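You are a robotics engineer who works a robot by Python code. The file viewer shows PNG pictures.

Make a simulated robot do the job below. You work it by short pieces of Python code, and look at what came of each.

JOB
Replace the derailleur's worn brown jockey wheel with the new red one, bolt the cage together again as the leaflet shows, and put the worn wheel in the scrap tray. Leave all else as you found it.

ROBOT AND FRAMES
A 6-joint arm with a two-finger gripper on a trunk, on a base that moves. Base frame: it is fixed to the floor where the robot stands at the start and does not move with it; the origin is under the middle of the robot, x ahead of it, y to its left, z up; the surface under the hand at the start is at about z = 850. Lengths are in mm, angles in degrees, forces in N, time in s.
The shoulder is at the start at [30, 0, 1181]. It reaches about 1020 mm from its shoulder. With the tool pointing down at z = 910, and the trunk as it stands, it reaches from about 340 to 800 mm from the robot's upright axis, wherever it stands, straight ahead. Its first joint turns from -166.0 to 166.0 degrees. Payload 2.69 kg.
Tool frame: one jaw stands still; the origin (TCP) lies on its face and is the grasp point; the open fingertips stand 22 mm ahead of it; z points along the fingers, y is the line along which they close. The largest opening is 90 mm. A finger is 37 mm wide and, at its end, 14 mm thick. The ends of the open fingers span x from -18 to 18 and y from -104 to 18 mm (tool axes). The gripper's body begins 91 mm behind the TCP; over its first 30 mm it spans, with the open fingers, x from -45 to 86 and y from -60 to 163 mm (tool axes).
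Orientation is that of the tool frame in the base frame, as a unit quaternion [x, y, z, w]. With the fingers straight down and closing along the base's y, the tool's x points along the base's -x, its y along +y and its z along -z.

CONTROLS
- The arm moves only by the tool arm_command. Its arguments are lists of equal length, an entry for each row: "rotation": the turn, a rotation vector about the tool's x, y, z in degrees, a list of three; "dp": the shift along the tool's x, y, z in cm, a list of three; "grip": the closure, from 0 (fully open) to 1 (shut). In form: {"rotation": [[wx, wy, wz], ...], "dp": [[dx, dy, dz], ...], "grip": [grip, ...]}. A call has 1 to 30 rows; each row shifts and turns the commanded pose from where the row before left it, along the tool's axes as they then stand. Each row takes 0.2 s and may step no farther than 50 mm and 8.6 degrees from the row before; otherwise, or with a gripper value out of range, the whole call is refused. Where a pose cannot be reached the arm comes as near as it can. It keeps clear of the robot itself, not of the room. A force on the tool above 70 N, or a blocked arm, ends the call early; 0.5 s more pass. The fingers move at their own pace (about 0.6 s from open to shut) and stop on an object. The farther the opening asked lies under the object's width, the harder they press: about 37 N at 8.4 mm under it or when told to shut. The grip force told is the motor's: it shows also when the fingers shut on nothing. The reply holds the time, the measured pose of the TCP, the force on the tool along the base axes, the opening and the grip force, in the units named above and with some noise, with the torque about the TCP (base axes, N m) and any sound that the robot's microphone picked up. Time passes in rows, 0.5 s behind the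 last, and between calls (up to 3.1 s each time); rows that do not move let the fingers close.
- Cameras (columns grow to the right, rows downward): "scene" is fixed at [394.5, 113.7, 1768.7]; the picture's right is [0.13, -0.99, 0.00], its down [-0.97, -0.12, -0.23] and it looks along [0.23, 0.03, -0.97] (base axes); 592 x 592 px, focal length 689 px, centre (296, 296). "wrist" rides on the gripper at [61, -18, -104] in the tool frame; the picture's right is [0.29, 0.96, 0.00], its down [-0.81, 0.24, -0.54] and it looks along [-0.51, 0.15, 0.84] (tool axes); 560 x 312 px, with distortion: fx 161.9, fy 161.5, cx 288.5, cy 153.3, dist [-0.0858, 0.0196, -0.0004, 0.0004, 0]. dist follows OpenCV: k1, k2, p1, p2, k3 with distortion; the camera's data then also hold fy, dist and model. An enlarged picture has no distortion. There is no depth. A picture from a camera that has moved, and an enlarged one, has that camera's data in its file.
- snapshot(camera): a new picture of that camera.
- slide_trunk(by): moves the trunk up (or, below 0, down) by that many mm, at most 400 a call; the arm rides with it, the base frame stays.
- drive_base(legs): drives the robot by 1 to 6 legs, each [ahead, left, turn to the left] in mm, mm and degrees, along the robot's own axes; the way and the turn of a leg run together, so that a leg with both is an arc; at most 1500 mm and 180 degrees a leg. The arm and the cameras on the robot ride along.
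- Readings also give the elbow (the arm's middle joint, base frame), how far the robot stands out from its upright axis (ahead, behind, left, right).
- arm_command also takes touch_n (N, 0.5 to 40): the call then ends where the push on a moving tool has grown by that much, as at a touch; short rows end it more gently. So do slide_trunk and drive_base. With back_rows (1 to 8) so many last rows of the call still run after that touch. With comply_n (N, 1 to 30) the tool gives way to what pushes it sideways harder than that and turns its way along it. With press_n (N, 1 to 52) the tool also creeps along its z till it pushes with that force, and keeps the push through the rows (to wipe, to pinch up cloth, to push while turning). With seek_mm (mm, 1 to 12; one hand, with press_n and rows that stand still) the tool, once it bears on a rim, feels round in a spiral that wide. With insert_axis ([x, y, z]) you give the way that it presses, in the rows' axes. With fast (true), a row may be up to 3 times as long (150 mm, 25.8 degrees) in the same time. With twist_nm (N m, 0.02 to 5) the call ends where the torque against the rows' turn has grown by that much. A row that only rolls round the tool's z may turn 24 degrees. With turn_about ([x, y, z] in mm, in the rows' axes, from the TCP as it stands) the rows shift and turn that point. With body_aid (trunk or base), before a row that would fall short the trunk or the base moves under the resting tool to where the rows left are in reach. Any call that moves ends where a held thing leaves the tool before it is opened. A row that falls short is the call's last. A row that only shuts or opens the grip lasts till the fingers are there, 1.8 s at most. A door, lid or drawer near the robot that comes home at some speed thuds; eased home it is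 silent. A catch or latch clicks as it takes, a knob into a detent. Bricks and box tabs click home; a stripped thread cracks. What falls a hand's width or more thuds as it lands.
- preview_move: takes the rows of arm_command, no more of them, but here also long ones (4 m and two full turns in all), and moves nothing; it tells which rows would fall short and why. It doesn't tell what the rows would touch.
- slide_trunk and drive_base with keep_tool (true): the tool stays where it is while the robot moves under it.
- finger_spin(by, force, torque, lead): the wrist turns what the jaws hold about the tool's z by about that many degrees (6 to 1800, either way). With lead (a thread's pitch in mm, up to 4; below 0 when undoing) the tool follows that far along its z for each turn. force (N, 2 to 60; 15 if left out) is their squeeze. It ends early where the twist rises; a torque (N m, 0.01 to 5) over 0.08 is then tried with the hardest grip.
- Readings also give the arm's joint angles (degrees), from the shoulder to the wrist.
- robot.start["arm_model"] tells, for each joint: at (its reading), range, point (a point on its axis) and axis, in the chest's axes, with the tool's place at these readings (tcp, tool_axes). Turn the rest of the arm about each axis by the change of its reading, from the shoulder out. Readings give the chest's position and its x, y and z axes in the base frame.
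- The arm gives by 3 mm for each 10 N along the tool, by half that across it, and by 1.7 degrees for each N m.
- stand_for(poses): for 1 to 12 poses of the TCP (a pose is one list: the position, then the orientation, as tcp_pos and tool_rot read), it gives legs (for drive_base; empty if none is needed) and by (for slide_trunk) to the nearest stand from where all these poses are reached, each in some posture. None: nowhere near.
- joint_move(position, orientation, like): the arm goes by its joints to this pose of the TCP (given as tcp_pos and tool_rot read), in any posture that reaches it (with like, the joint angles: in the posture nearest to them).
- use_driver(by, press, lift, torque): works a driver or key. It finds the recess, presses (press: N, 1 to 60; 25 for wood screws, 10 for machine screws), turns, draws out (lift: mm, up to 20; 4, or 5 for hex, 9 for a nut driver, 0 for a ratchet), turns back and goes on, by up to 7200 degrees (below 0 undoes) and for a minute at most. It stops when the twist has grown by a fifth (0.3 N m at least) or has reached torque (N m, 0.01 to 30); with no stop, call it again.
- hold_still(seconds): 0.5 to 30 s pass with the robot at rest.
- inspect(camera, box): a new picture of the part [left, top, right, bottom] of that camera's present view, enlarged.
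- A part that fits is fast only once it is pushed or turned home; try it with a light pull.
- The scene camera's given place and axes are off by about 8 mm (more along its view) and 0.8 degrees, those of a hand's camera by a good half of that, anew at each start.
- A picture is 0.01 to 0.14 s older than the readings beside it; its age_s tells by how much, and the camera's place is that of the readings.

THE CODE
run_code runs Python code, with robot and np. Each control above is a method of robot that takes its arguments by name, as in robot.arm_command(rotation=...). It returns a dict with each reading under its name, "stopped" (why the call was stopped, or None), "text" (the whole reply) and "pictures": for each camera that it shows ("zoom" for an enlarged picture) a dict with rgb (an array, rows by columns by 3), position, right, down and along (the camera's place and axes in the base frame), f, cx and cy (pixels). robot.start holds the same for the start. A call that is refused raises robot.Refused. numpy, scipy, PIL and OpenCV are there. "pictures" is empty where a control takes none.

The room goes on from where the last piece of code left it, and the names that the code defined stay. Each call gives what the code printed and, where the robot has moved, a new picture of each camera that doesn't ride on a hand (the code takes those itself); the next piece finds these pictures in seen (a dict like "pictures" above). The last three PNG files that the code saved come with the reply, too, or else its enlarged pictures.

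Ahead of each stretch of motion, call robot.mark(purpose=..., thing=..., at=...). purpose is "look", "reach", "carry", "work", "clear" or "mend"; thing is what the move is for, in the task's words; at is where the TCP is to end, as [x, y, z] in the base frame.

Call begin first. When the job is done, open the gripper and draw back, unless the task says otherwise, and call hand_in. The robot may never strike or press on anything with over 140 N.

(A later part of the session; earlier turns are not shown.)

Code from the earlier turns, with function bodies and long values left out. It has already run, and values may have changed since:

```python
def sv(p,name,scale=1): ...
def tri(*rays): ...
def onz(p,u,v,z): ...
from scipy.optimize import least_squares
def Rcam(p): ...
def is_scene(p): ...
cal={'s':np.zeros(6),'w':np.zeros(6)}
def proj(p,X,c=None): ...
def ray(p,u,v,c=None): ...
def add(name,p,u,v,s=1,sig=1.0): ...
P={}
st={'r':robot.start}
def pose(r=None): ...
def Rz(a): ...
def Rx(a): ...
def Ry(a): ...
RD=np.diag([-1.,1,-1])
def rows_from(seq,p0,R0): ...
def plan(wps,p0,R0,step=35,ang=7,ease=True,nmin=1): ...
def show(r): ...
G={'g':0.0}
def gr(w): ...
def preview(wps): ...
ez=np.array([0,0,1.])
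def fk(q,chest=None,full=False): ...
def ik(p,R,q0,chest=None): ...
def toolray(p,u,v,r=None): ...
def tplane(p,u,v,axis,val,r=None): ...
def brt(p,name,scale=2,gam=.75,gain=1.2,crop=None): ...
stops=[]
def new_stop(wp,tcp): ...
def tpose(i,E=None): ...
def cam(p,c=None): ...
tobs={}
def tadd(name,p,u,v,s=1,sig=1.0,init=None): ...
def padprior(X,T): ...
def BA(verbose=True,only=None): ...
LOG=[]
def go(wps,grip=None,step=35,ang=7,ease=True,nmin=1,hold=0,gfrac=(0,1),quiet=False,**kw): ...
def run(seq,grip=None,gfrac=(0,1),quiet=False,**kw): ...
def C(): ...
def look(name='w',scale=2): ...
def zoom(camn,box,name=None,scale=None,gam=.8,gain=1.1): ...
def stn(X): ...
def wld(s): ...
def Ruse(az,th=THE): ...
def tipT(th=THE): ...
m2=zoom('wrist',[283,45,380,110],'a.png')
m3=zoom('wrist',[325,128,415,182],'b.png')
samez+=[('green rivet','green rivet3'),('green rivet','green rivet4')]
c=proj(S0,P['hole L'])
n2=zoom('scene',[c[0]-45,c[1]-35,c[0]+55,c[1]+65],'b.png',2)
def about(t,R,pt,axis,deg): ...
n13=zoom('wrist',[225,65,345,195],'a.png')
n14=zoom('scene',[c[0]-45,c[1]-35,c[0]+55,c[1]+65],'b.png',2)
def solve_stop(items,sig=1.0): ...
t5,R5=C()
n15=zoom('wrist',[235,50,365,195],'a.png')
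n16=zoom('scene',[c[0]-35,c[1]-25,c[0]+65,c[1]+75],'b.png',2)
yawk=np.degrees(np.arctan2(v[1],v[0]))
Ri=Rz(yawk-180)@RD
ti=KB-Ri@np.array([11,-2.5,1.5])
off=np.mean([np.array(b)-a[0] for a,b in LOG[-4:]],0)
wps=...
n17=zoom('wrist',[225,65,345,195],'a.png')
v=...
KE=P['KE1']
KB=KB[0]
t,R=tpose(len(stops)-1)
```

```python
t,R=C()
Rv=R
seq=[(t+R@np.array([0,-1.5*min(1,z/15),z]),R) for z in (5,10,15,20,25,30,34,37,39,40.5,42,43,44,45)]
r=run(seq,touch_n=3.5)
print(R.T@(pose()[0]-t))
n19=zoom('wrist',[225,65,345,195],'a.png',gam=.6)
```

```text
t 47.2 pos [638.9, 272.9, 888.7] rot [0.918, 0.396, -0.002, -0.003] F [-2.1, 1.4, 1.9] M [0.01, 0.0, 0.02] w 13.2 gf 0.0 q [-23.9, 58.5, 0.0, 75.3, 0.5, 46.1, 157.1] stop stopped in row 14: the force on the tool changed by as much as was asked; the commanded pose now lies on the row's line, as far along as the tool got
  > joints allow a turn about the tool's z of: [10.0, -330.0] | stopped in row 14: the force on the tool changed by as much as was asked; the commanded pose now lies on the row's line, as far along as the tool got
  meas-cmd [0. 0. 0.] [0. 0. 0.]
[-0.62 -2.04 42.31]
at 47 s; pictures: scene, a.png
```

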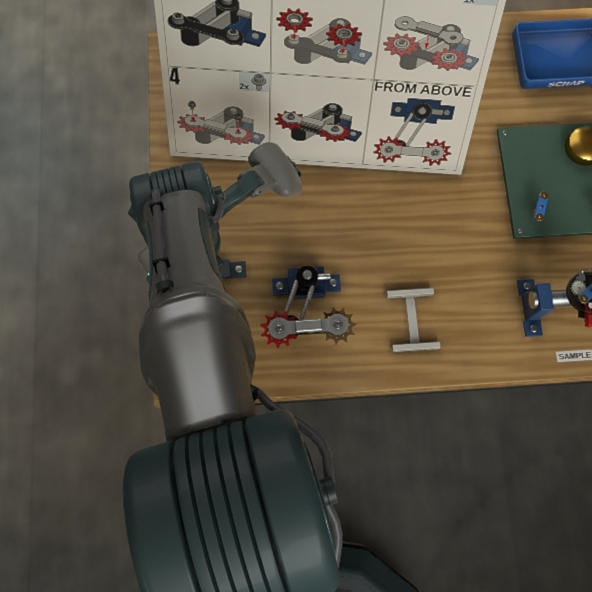

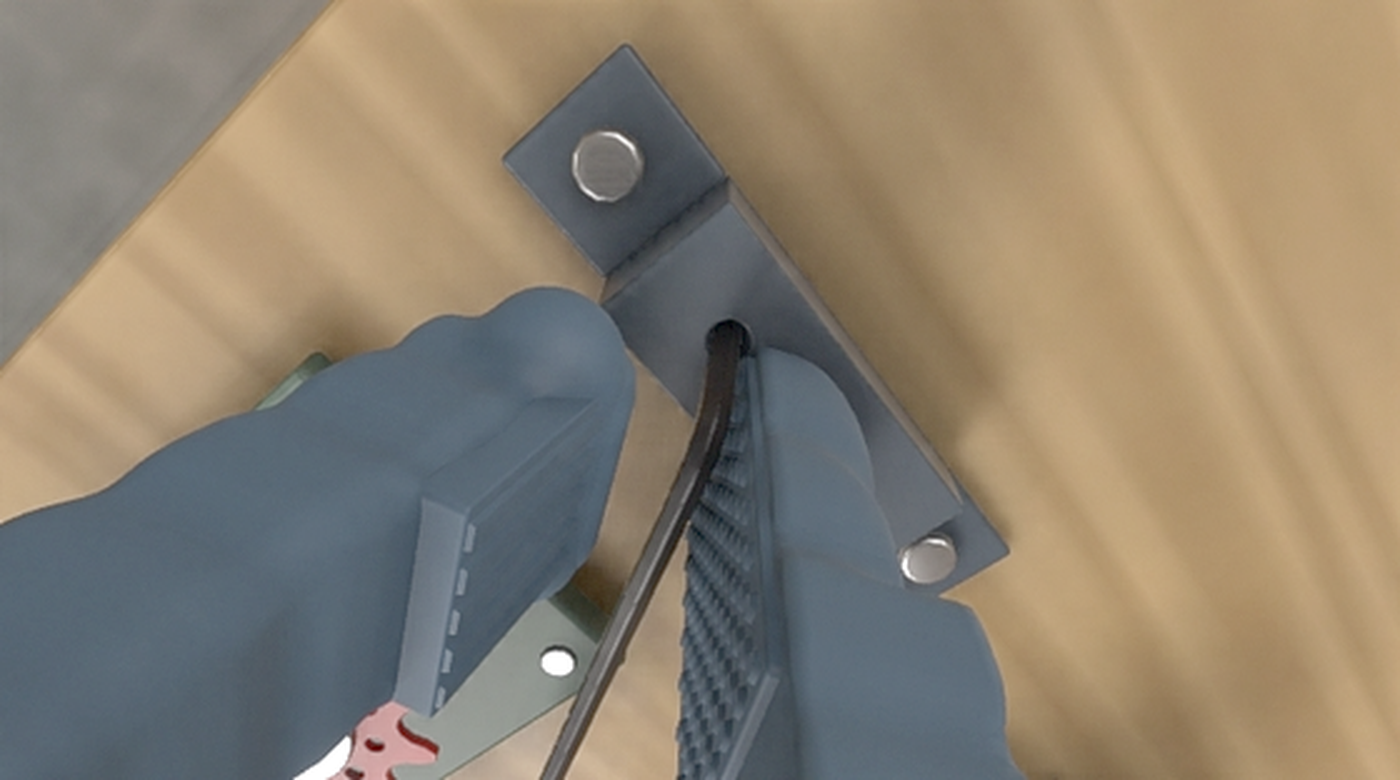

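```python
solve_stop([('holder rivet L',n19,607,166,2.5),('hole L',n19,728,343,2.5),('holder rivet R',n19,930,559,2.5),('holder foot corner',n19,1009,550,2.5),('green rivet3',n19,558,661,2.5)])
n20=zoom('wrist',[225,120,335,230],'a.png',gam=.6)
n21=zoom('wrist',[275,115,315,155],'b.png',gam=.45)
t,R=tpose(len(stops)-1);print('tcp',t,'hole in tool',R.T@(P['hole L']-t),'old bend',R.T@(KB-t), 'F tool',R.T@st['r']['wrist_force'])
def tray(p,u,v,s=2.5):
    t,R=tpose(p['stop']);o,d=ray(p,u/s,v/s);return R.T@(o-t),R.T@d
def tpl(p,u,v,axis,val,s=2.5):
    o,d=tray(p,u,v,s);return o+d*(val-o[axis])/d[axis]
for uv,z in [((712,440),1.5),((682,500),4),((620,632),10),((550,779),17)]:print(tpl(n19,*uv,2,z))
```

```text
stop 20 e [-0.68 -0.33 -0.13 -0.01  0.01 -0.02] res [ 0.1  0.5  0.1 -0.9 -0.4  0.4 -0.5  0.5  0.4 -0.1]
tcp [639.27 271.98 888.52] hole in tool [16.07 -1.42 21.79] old bend [11.03 -1.48  0.44] F tool [-0.43 -2.5  -1.88]
[10.4  -2.06  1.5 ]
[-0.66 -3.03  4.  ]
[-30.03  -5.17  10.  ]
[-73.38  -8.86  17.  ]
at 47 s; pictures: a.png, b.png
```

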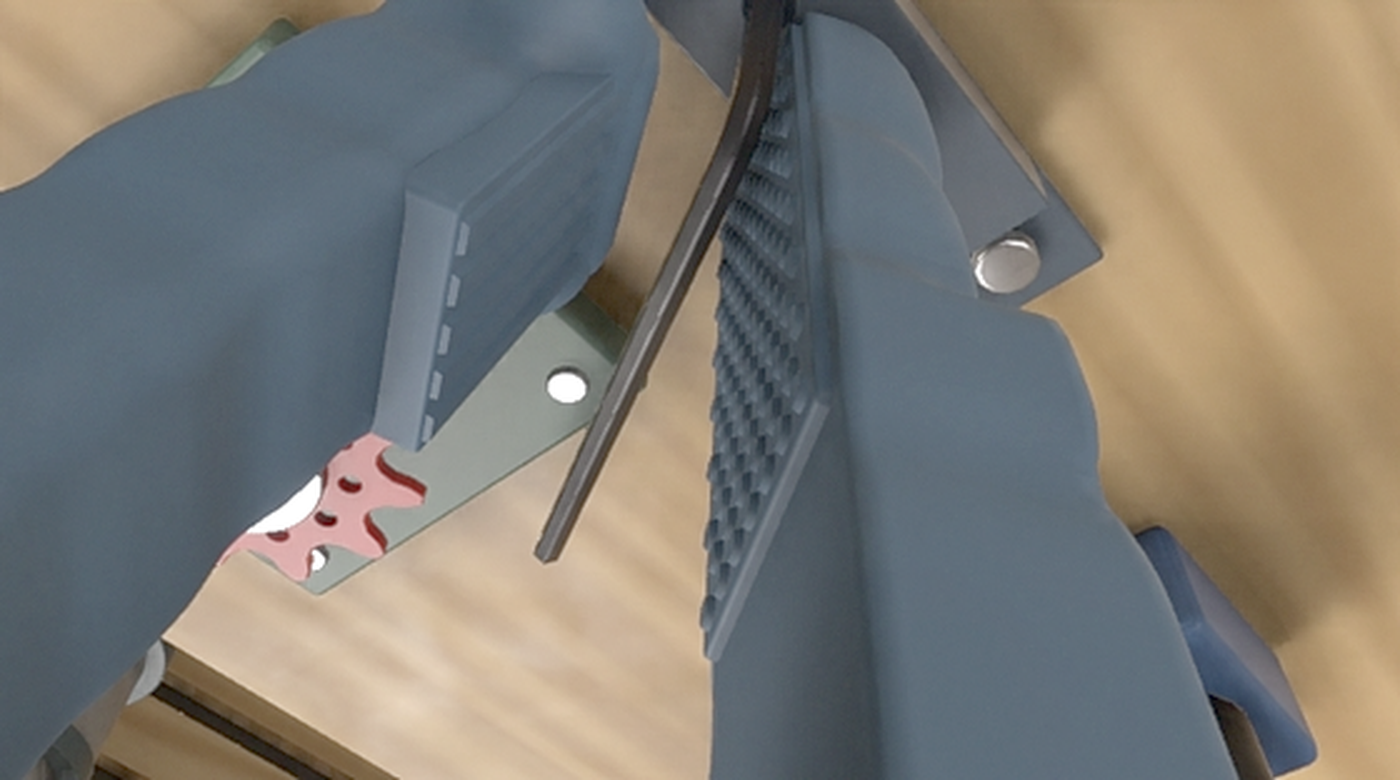

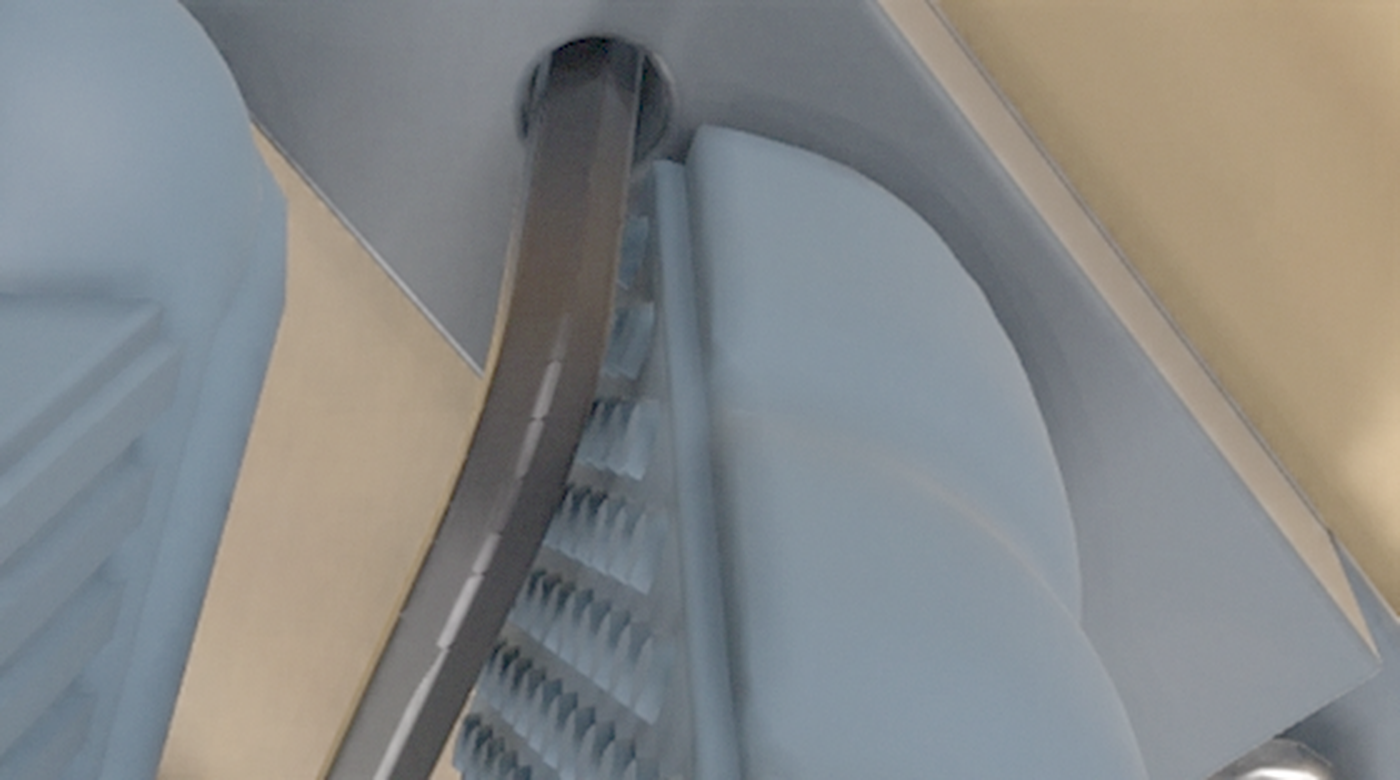

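```python
t,R=tpose(len(stops)-1);st['cmd']=(t-ez*.4,Rv)
tc,Rc=C()
p1=tc+ez*.5
rot,dp=rows_from([(p1,Rc)]*5,tc,Rc)
r=robot.arm_command(rotation=rot,dp=dp,grip=[gr(9),gr(5.5),1,1,1]);st['r']=r;st['cmd']=(p1,Rc);G['g']=1;show(r)
print('F tool',Rc.T@r['mean force'],Rc.T@r['moment'])
n22=zoom('wrist',[225,65,345,195],'a.png',gam=.6)
n23=zoom('wrist',[225,120,335,230],'b.png',gam=.6)
```

```text
t 48.7 pos [639.1, 272.6, 889.1] rot [0.919, 0.394, -0.001, -0.001] F [0.6, 0.3, -0.3] M [-0.05, -0.03, -0.01] w 3.8 gf 34.9 q [-24.0, 58.4, 0.0, 75.4, 0.1, 46.1, 157.4] stop None
  > mean force: [0.22, -0.45, -0.14] | joints allow a turn about the tool's z of: [10.0, -330.0]
F tool [-0.18  0.47  0.14] [-0.06 -0.02  0.01]
at 49 s; pictures: scene, a.png, b.png
```

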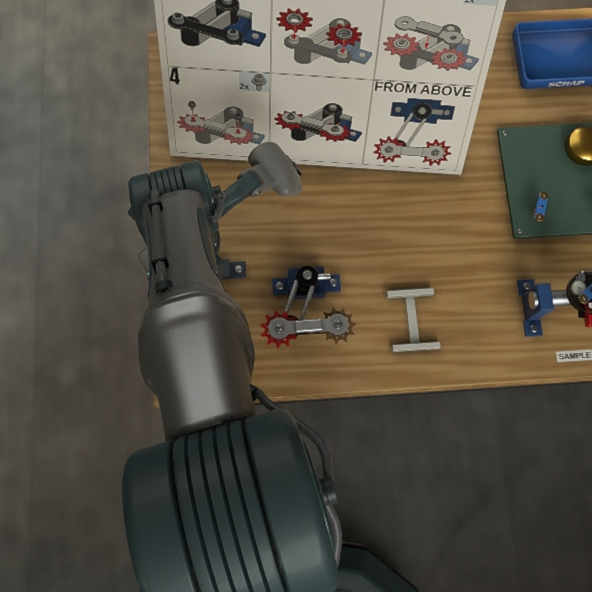

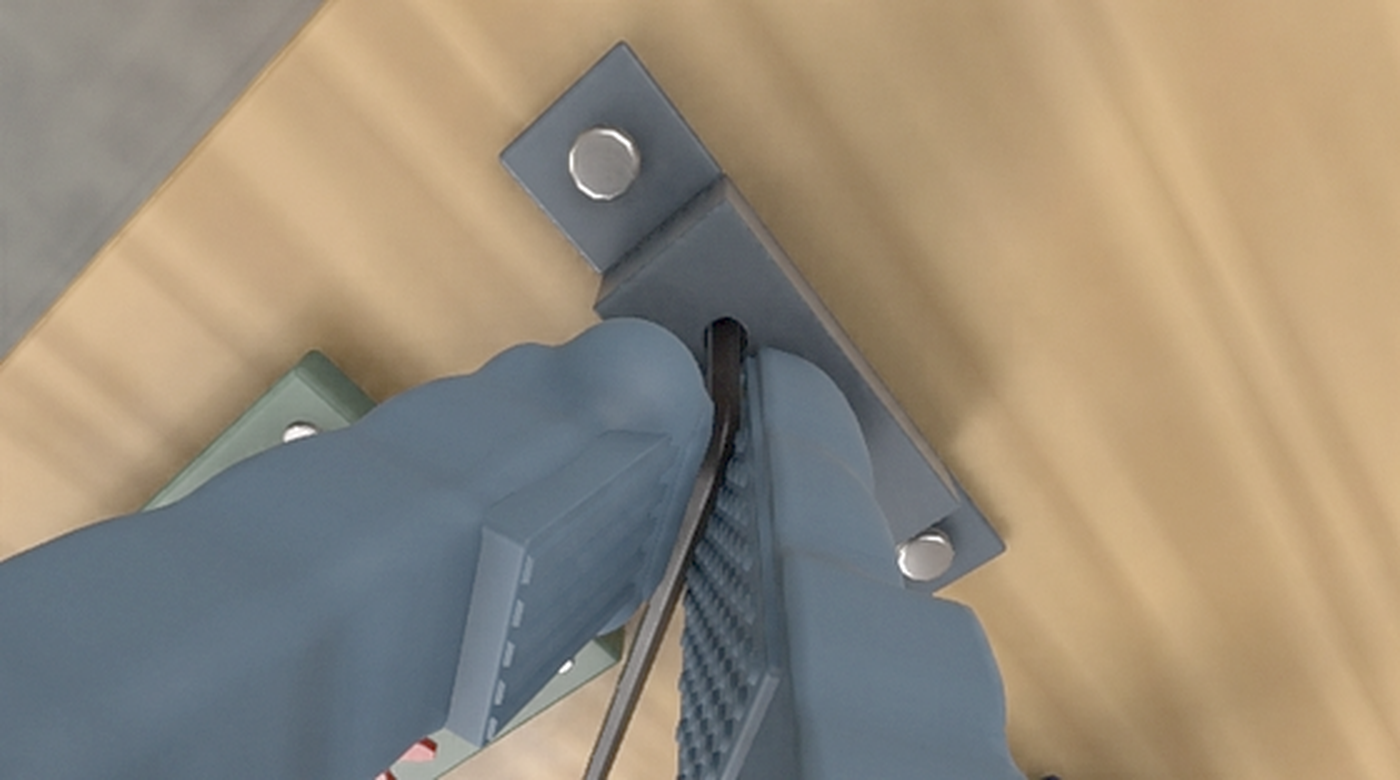

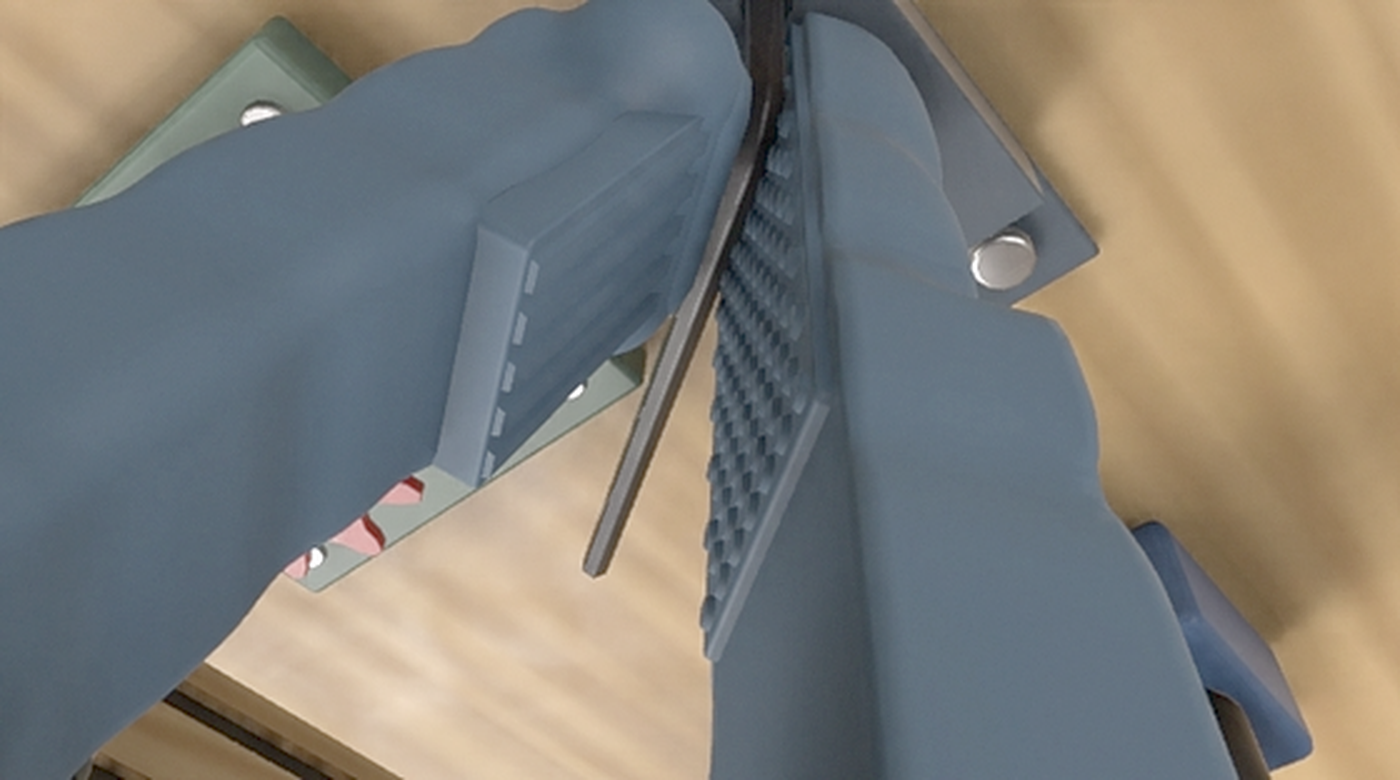

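```python
def keyend(p,u,v,B,s=2.5,L=92.3):
    o,d=tray(p,u,v,s);w=o-B;b=w@d;k=-b+np.sqrt(b*b-(w@w-L*L));E=o+k*d;vv=B-E
    print('end',E,'droop',np.degrees(np.arctan2(-vv[2],vv[0])),'yaw',np.degrees(np.arctan2(vv[1],vv[0])));return E
keyend(n23,595,571,np.array([11,-1,0.8]))
robot.mark(purpose='work',thing='hex key',at=(C()[0]+C()[1][:,0]*4).tolist())
tc,Rc=C()
r=run([(tc+Rc@np.array([x,0,0]),Rc) for x in (1,2,3,4,4.5,4.5,4.5)])
print('F tool',Rc.T@r['mean force'],Rc.T@r['moment'])
n22=zoom('wrist',[225,65,345,195],'a.png',gam=.6)
n23=zoom('wrist',[225,120,335,230],'b.png',gam=.6)
```

```text
end [-80.14  -1.35  15.36] droop 9.073120334736611 yaw 0.21715914885563456
t 50.2 pos [640.5, 272.8, 888.0] rot [0.919, 0.395, -0.006, 0.0] F [-4.3, -6.6, 1.8] M [-0.21, 0.14, 0.0] w 3.8 gf 34.9 q [-24.2, 59.0, 0.0, 74.2, -0.1, 47.3, 157.7] stop None
  > mean force: [-4.56, -7.13, 3.04] | joints allow a turn about the tool's z of: [10.0, -330.0]
  meas-cmd [-1.86 -2.45 -0.62] [-0.27  0.63 -0.14]
F tool [-8.32  1.58 -3.04] [-0.04 -0.25  0.  ]
at 50 s; pictures: scene, a.png, b.png
```

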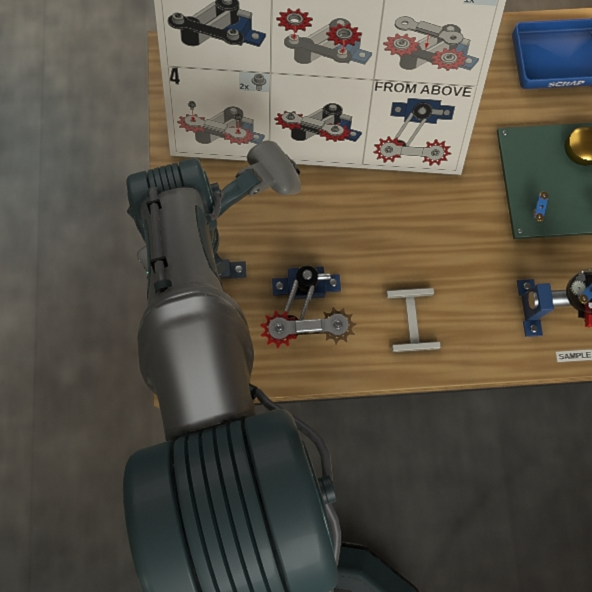

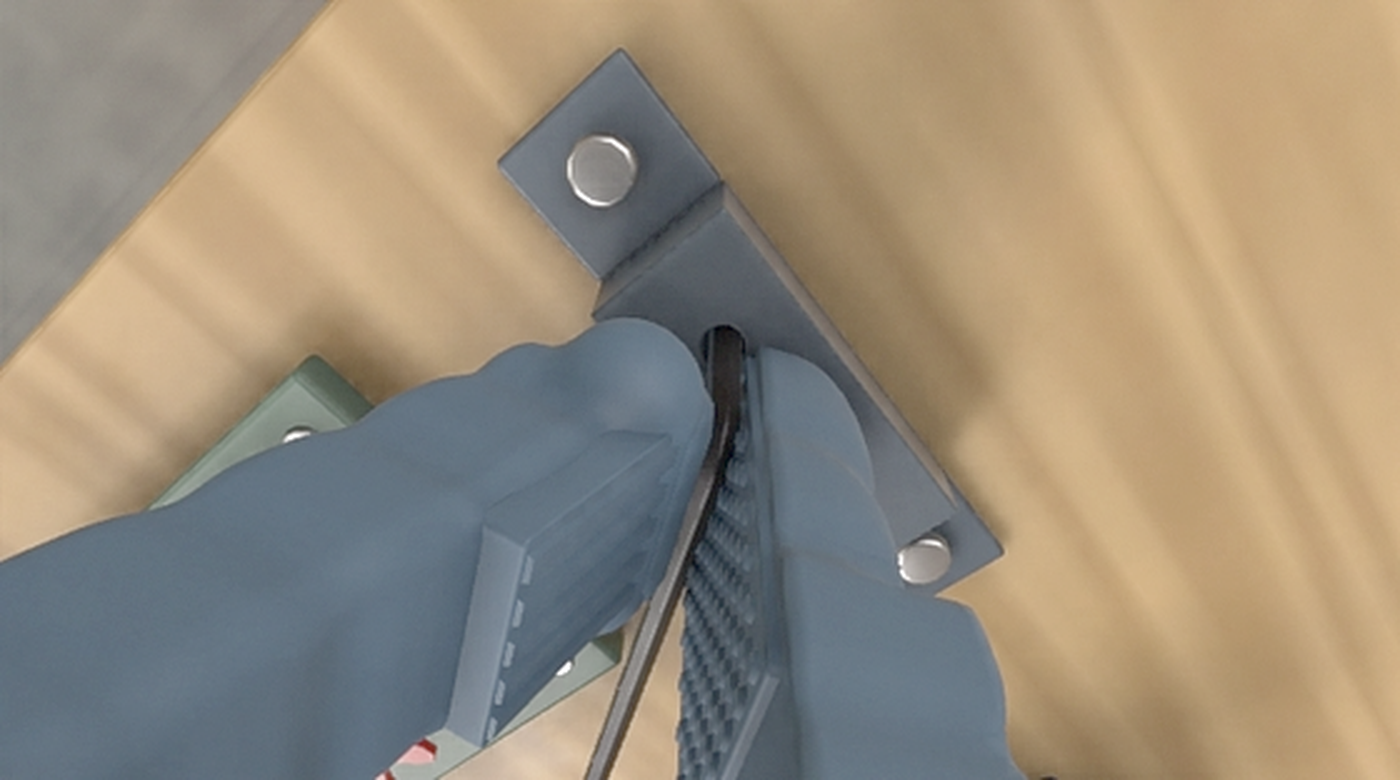

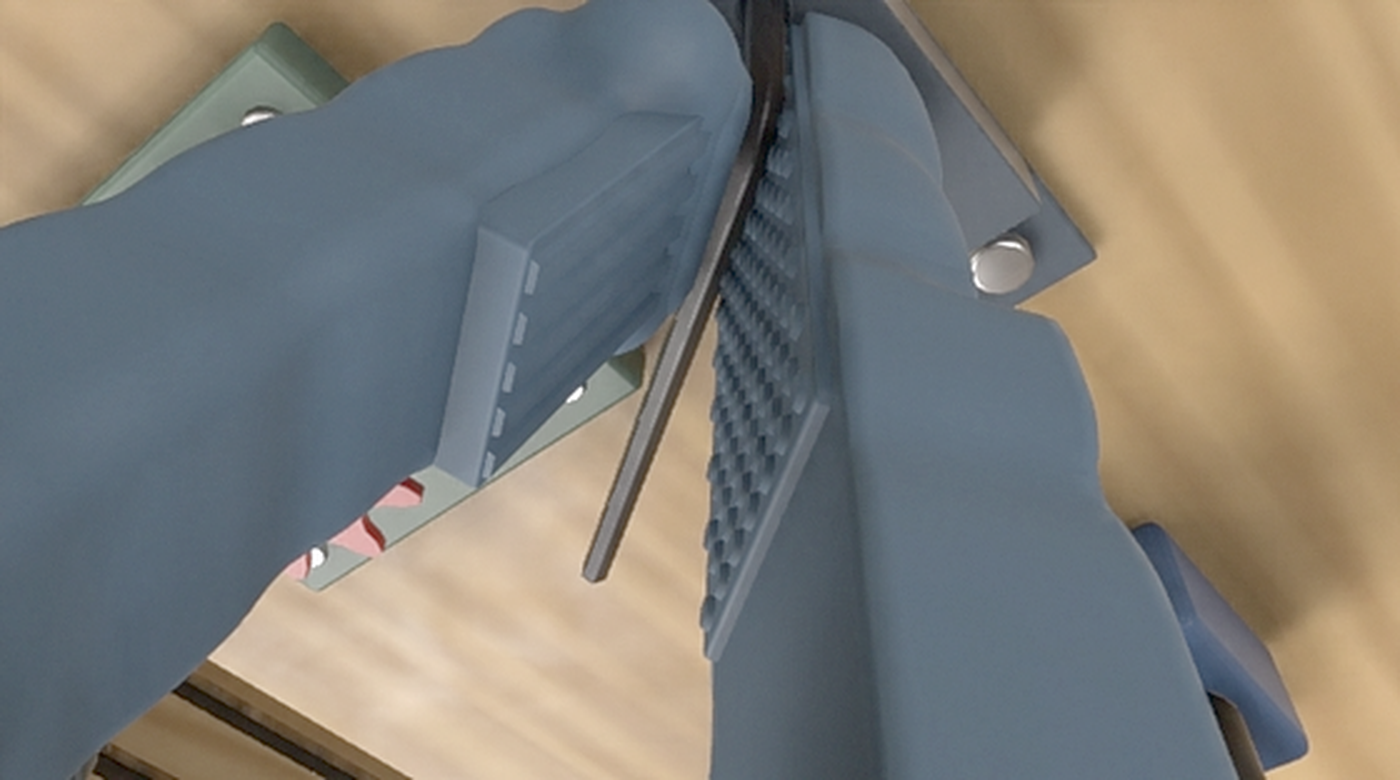

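```python
keyend(n23,594,577,np.array([11,-1,0.8]))
r=run([(tc+Rc@np.array([x,0,0]),Rc) for x in (5.5,6.5,7.5,7.5,7.5)])
print('F tool',Rc.T@r['mean force'],Rc.T@r['moment'])
n22=zoom('wrist',[225,65,345,195],'a.png',gam=.6)
n23=zoom('wrist',[225,120,335,230],'b.png',gam=.6)
```

```text
end [-80.31  -1.34  14.3 ] droop 8.408409932850397 yaw 0.21444236716592882
t 51.5 pos [643.5, 275.3, 888.8] rot [0.919, 0.395, -0.006, -0.001] F [-5.0, -6.9, 4.5] M [-0.21, 0.14, 0.03] w 3.8 gf 34.6 q [-24.2, 59.4, 0.0, 73.2, -0.1, 47.9, 157.7] stop None
  > mean force: [-5.69, -7.24, 4.07] | joints allow a turn about the tool's z of: [10.0, -330.0]
  meas-cmd [-0.92 -2.14  0.18] [-0.17  0.68 -0.14]
F tool [-9.17  0.83 -4.07] [-0.04 -0.25 -0.03]
at 52 s; pictures: scene, a.png, b.png
```

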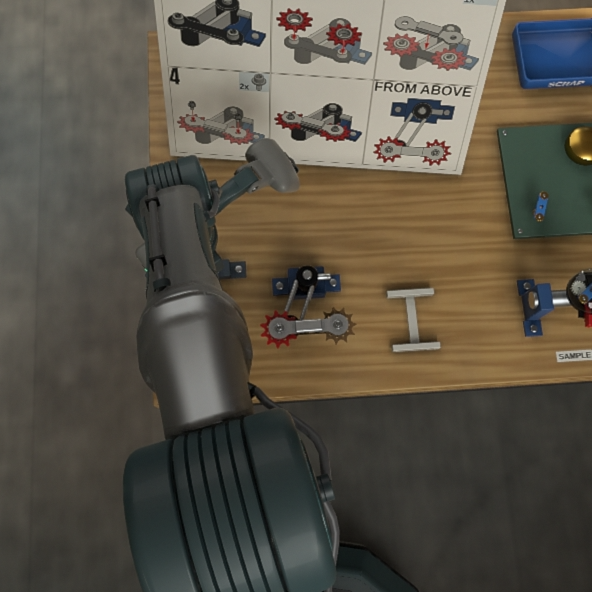

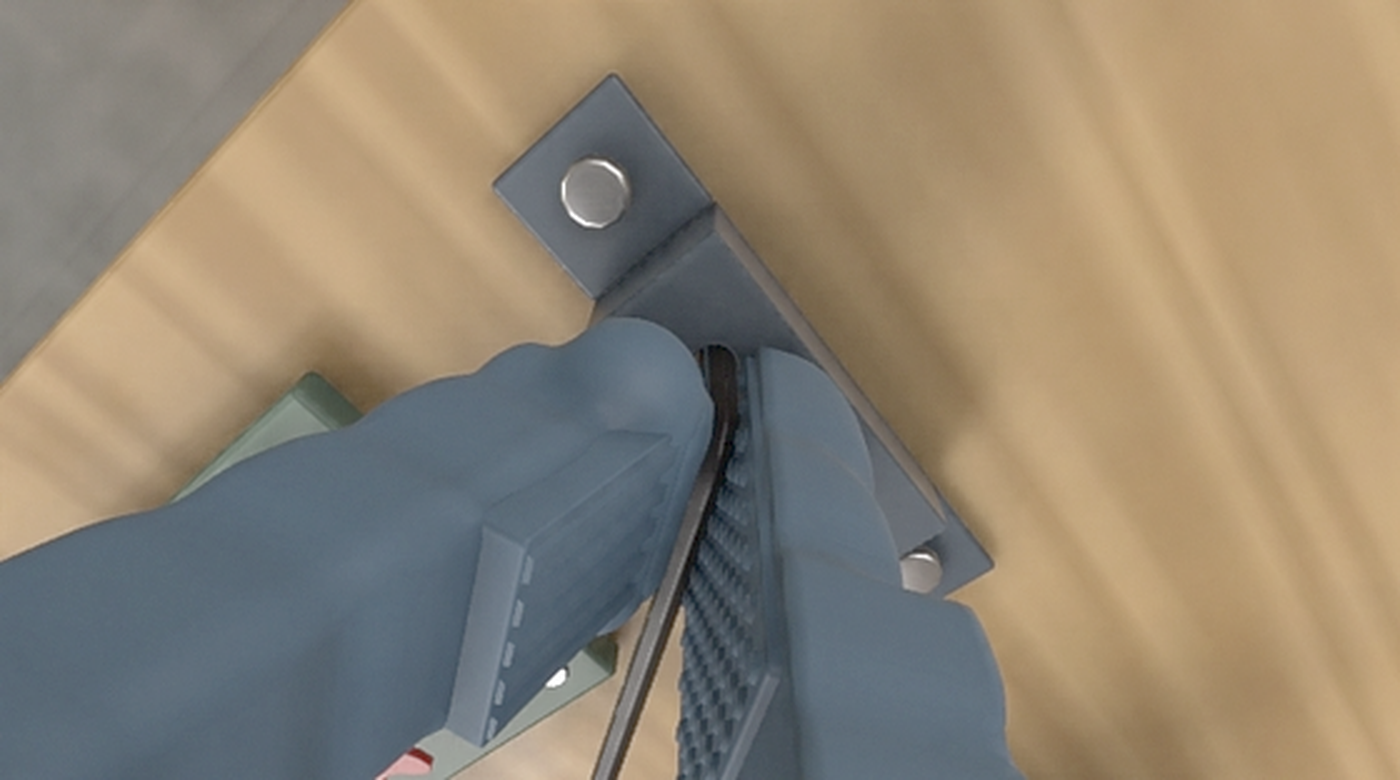

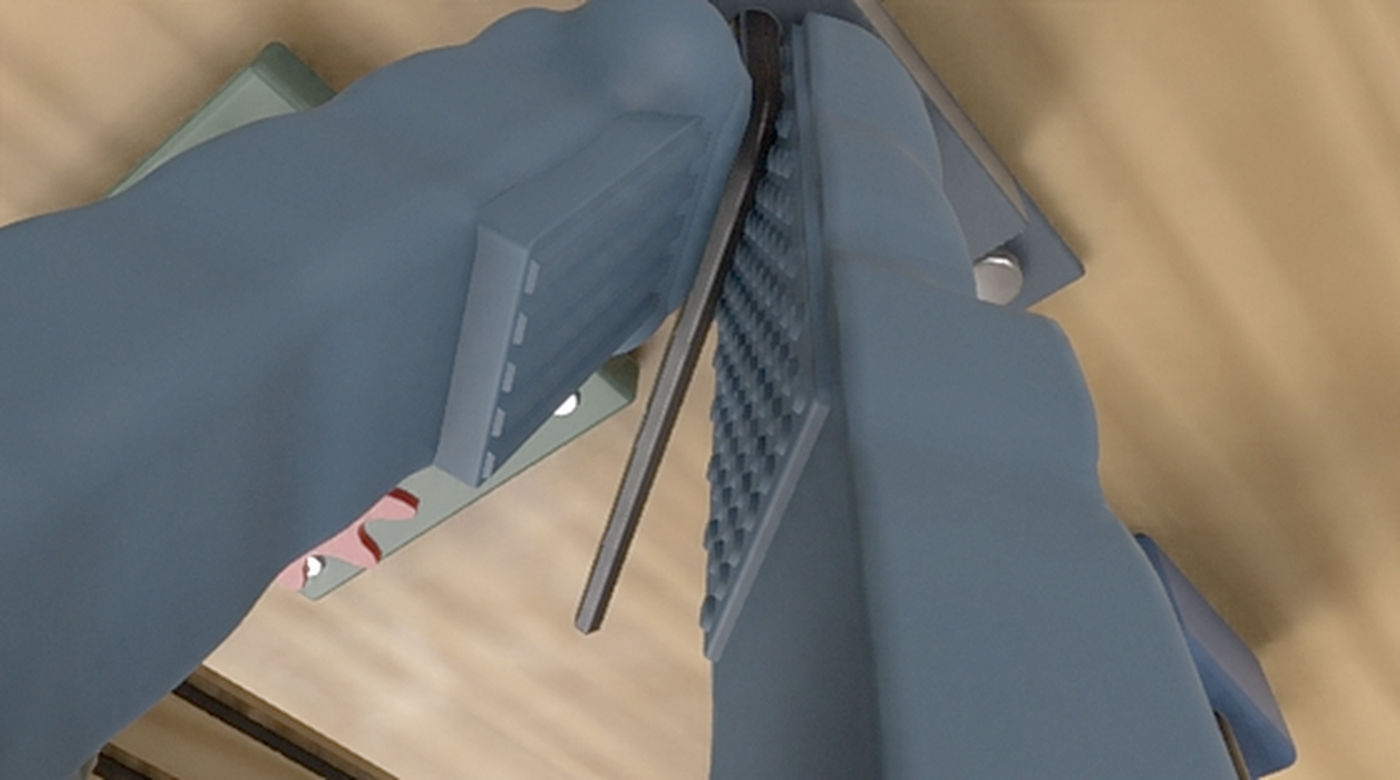

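```python
E=keyend(n23,587,628,np.array([11,-1,0.8]))
dr=np.degrees(np.arctan2(E[2]-0.8,11-E[0]))
add_=dr*0.55
print(add_)
r=run([(tc+Rc@np.array([x,0,0]),Rc) for x in (7.5+add_/2,7.5+add_,7.5+add_,7.5+add_)])
print('F tool',Rc.T@r['mean force'],Rc.T@r['moment'])
n22=zoom('wrist',[225,65,345,195],'a.png',gam=.6)
n23=zoom('wrist',[225,120,335,230],'b.png',gam=.6)
```

```text
end [-81.19  -1.13   5.38] droop 2.8456564237340025 yaw 0.08335990872775098
1.5651110330537015
t 52.4 pos [643.8, 275.8, 888.9] rot [0.919, 0.395, -0.007, 0.0] F [-6.4, -7.2, 4.1] M [-0.21, 0.17, 0.02] w 3.8 gf 34.4 q [-24.2, 59.6, 0.0, 72.9, -0.1, 48.1, 157.7] stop None
  > mean force: [-6.61, -6.91, 3.48] | joints allow a turn about the tool's z of: [10.0, -330.0]
  meas-cmd [-1.69 -2.77  0.28] [-0.32  0.74 -0.14]
F tool [-9.56 -0.06 -3.48] [-0.02 -0.27 -0.02]
at 52 s; pictures: scene, a.png, b.png
```

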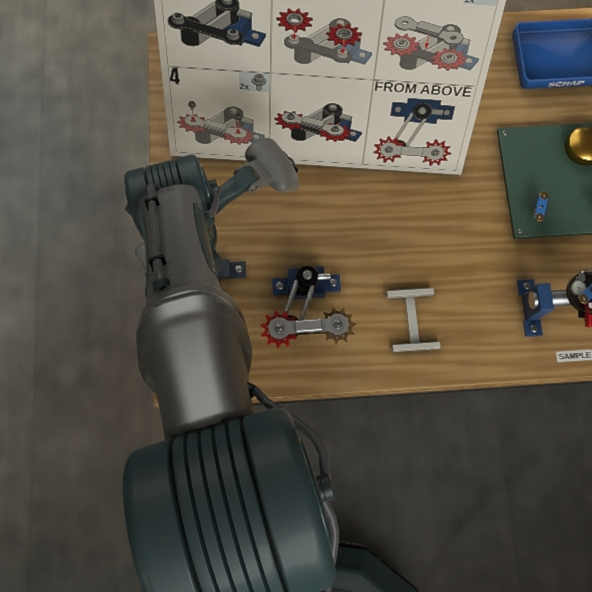

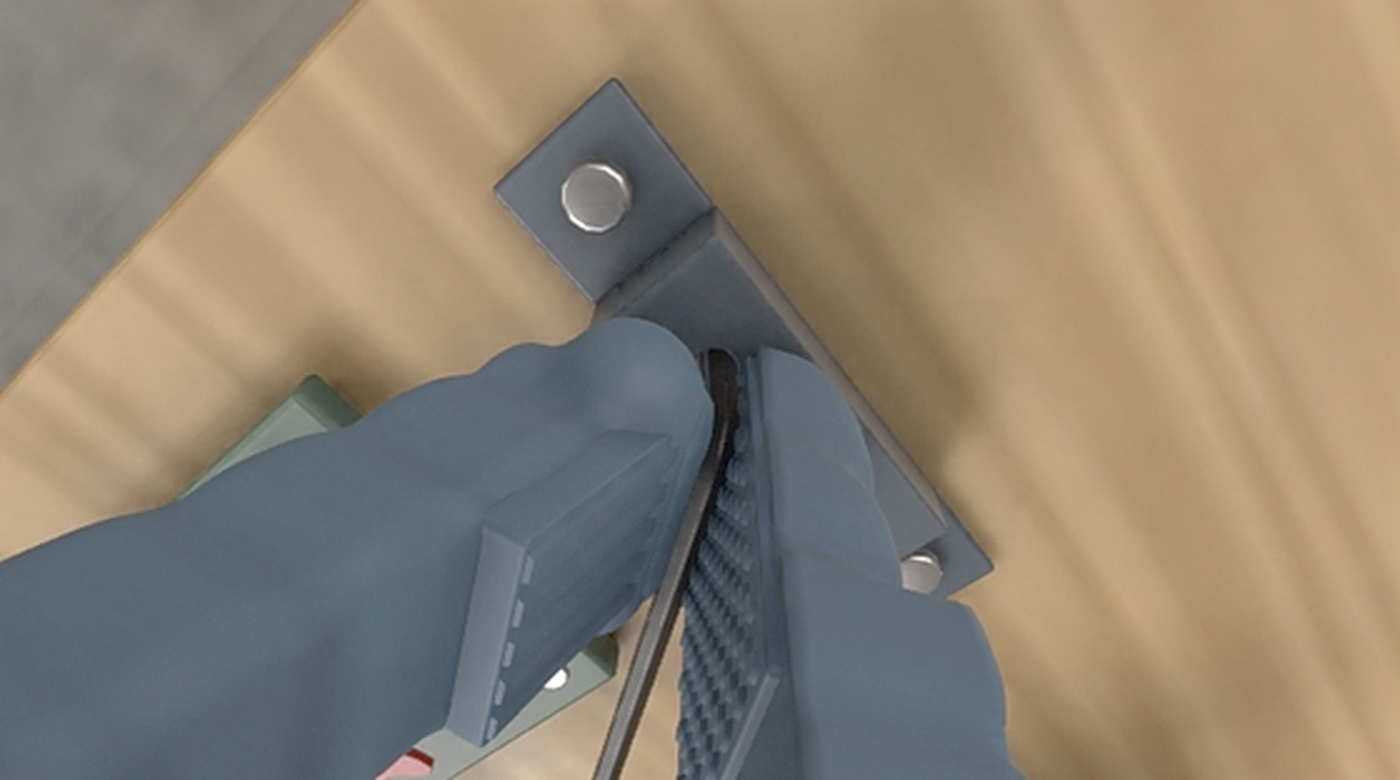

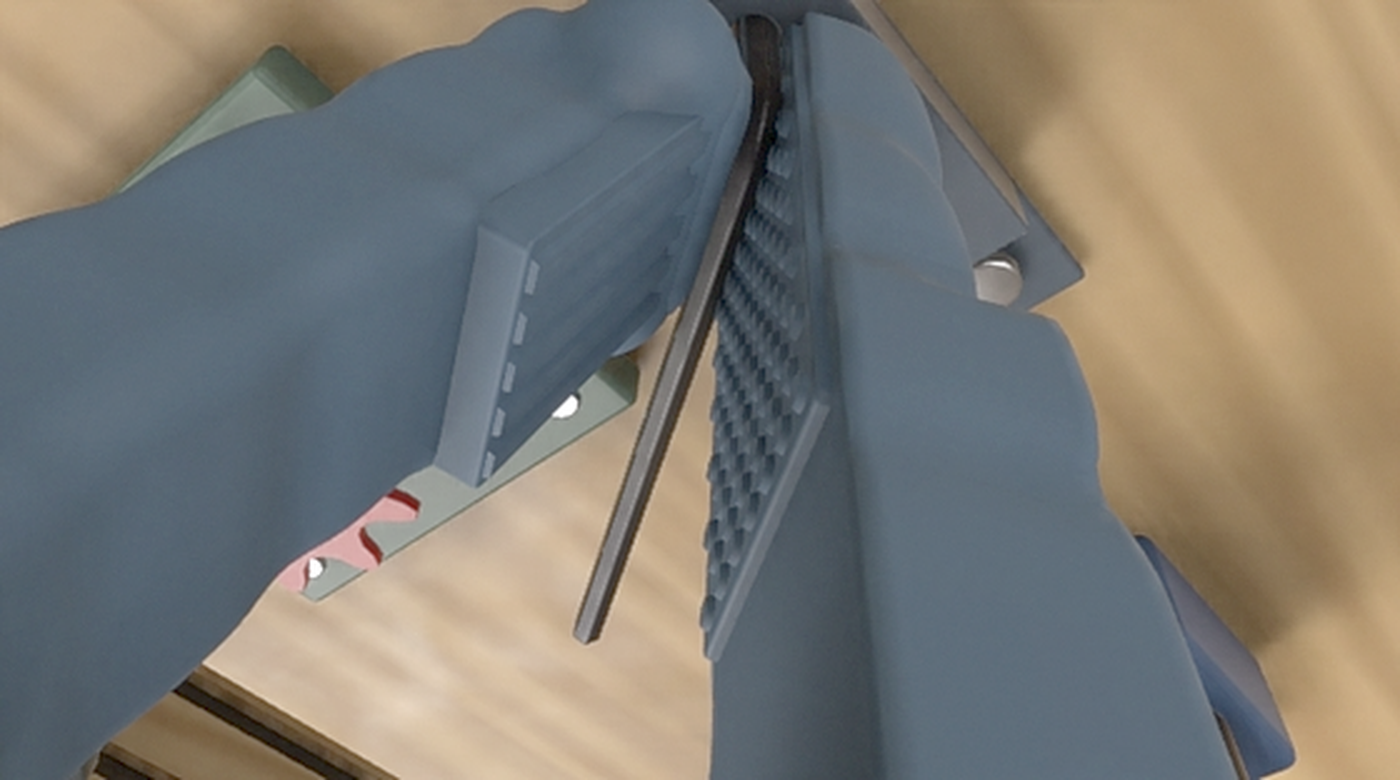

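```python
E=keyend(n23,586,638,np.array([11,-1,0.8]))
x1=7.5+add_+1.4
r=run([(tc+Rc@np.array([x,0,0]),Rc) for x in (x1-.7,x1,x1,x1,x1-2,x1-3.9)]+[(tc+Rc@np.array([x1-3.9,0,-z]),Rc) for z in (1,3,6,10,14,18)])
n22=zoom('wrist',[270,105,330,165],'a.png',gam=.6)
n23=zoom('wrist',[225,120,335,230],'b.png',gam=.6)
n24=zoom('wrist',[225,65,345,195],'c.png',gam=.6)
```

```text
end [-81.26  -1.05   3.66] droop 1.7741440610028072 yaw 0.031105126991563956
t 55.3 pos [645.4, 277.6, 907.5] rot [0.918, 0.396, -0.001, -0.001] F [0.1, 0.5, 0.1] M [0.01, 0.02, -0.03] w 3.8 gf 34.4 q [-24.2, 57.4, 0.0, 74.1, 0.3, 48.3, 157.5] stop None
  > joints allow a turn about the tool's z of: [10.0, -330.0]
  meas-cmd [1.62 0.84 0.88] [0.06 0.15 0.01]
at 55 s; pictures: scene, a.png, b.png, c.png
```

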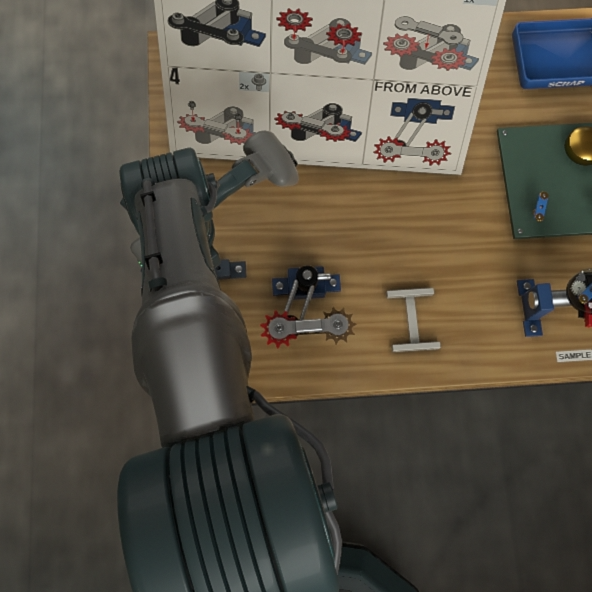

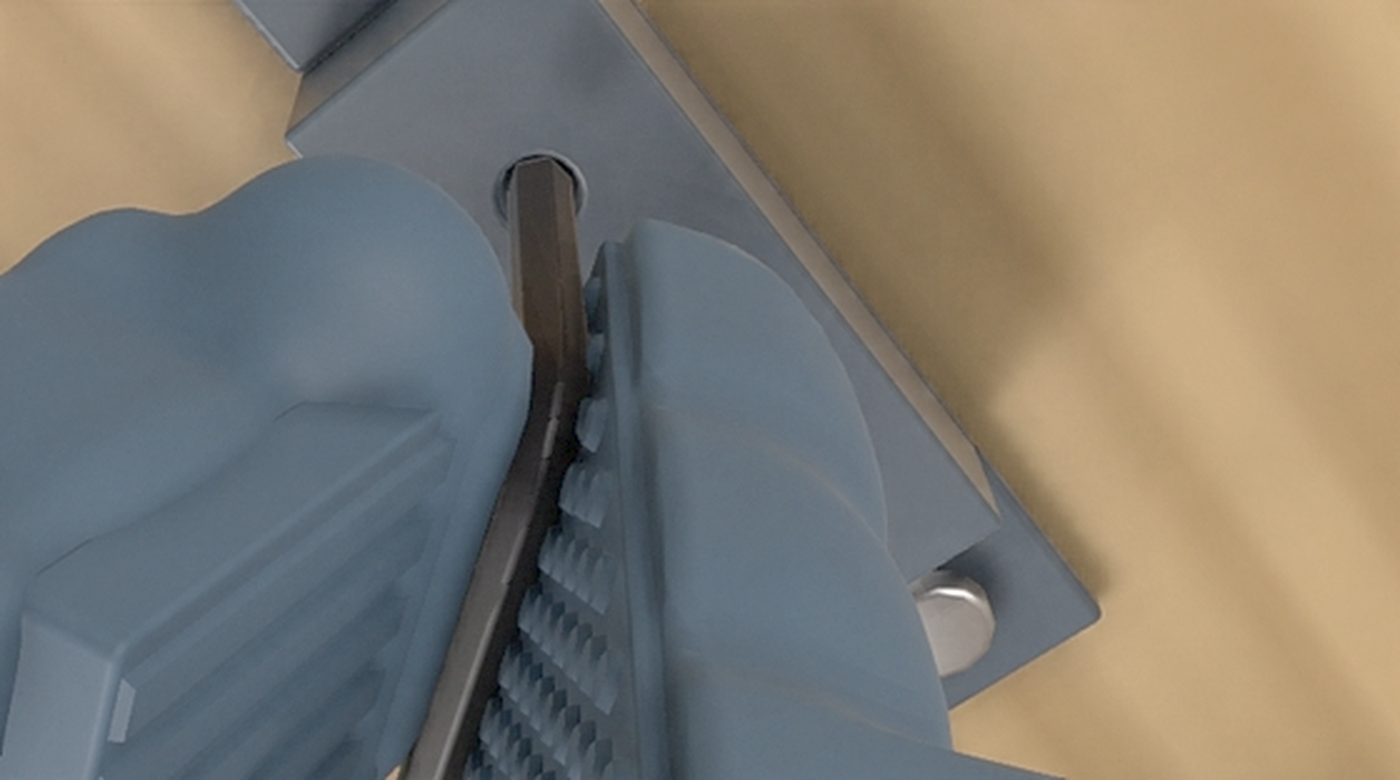

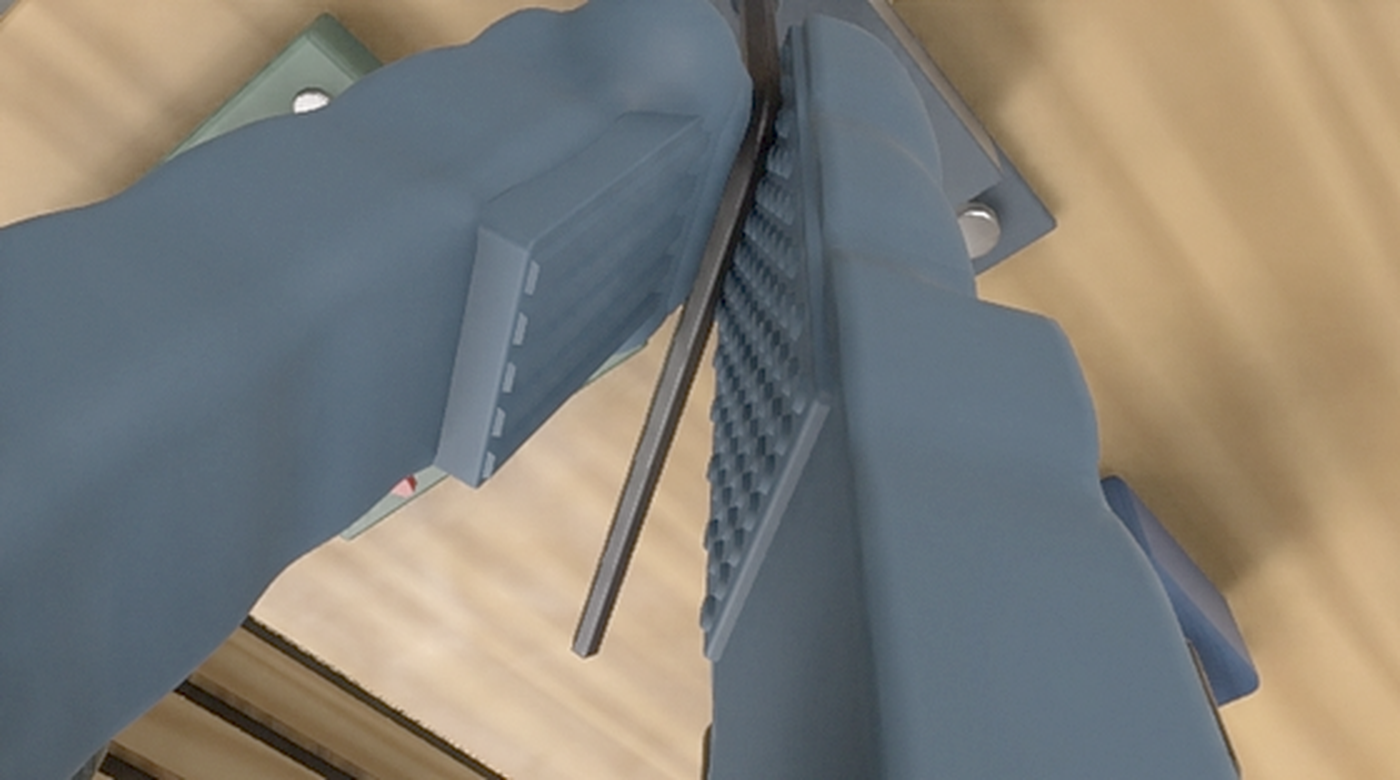

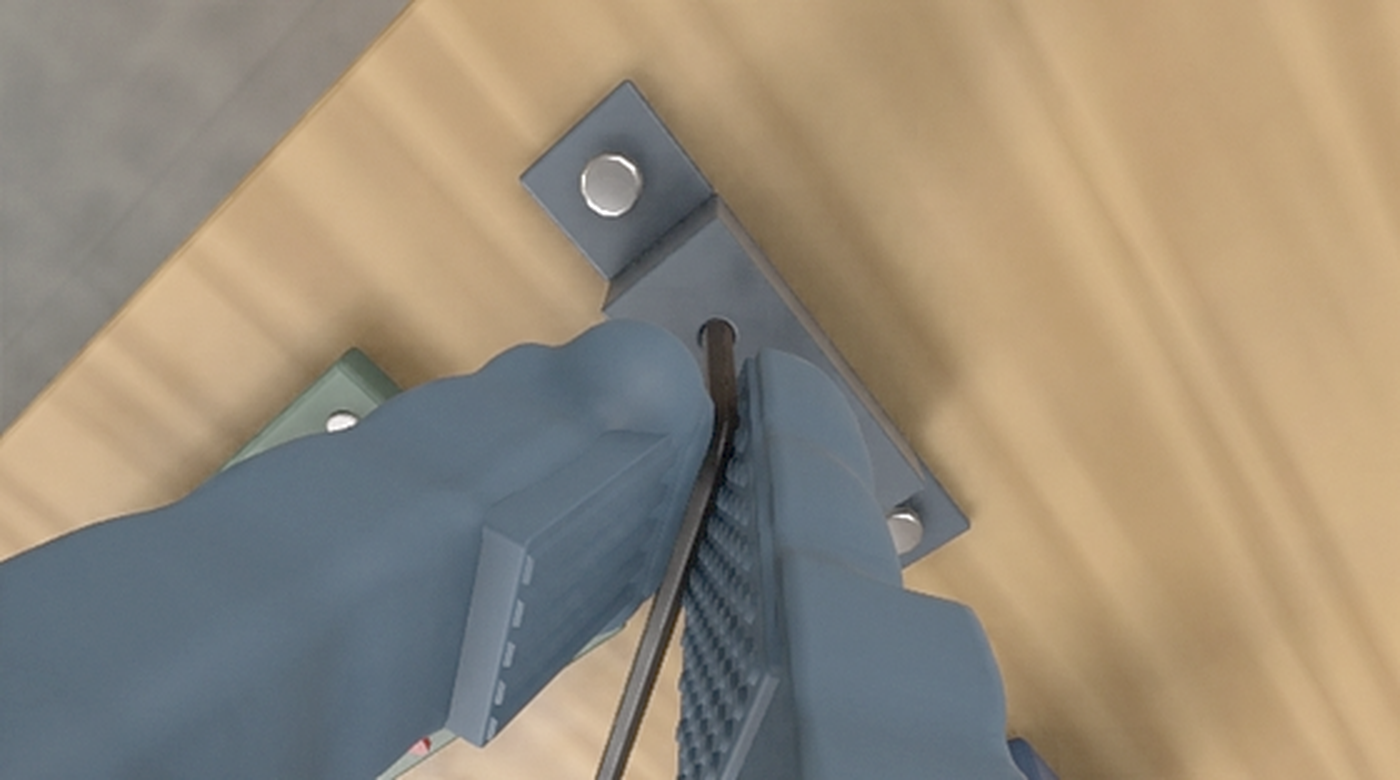

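```python
E=keyend(n23,585,652,np.array([11,-1,0.8]))
print([tpl(n22,540,189,2,z) for z in (33,34.5,36)])
print('shaft',tpl(n22,548,320,0,11),tpl(n22,543,200,0,11))
print('long arm',tpl(n22,520,510,1,-.9),tpl(n22,520,510,2,1),tpl(n22,436,770,2,1))
Vt=n22
# hex corners in the sockets, from the picture over the derailleur
brt(m2,'a.png',12,.6,1.1,crop=(96,58,156,118));brt(m2,'b.png',12,.6,1.1,crop=(366,216,426,276))
```

```text
end [-81.3   -0.88   1.26] droop 0.28804088707519443 yaw -0.07356215189341735
[array([12.5, -2. , 33. ]), array([11.95, -1.83, 34.5 ]), array([11.4 , -1.67, 36.  ])]
shaft [11.   -1.04 15.08] [11.   -1.33 35.12]
long arm [ 4.61 -0.9   1.95] [ 5.13 -1.04  1.  ] [-14.52  -0.87   1.  ]
at 55 s; pictures: a.png, b.png
```

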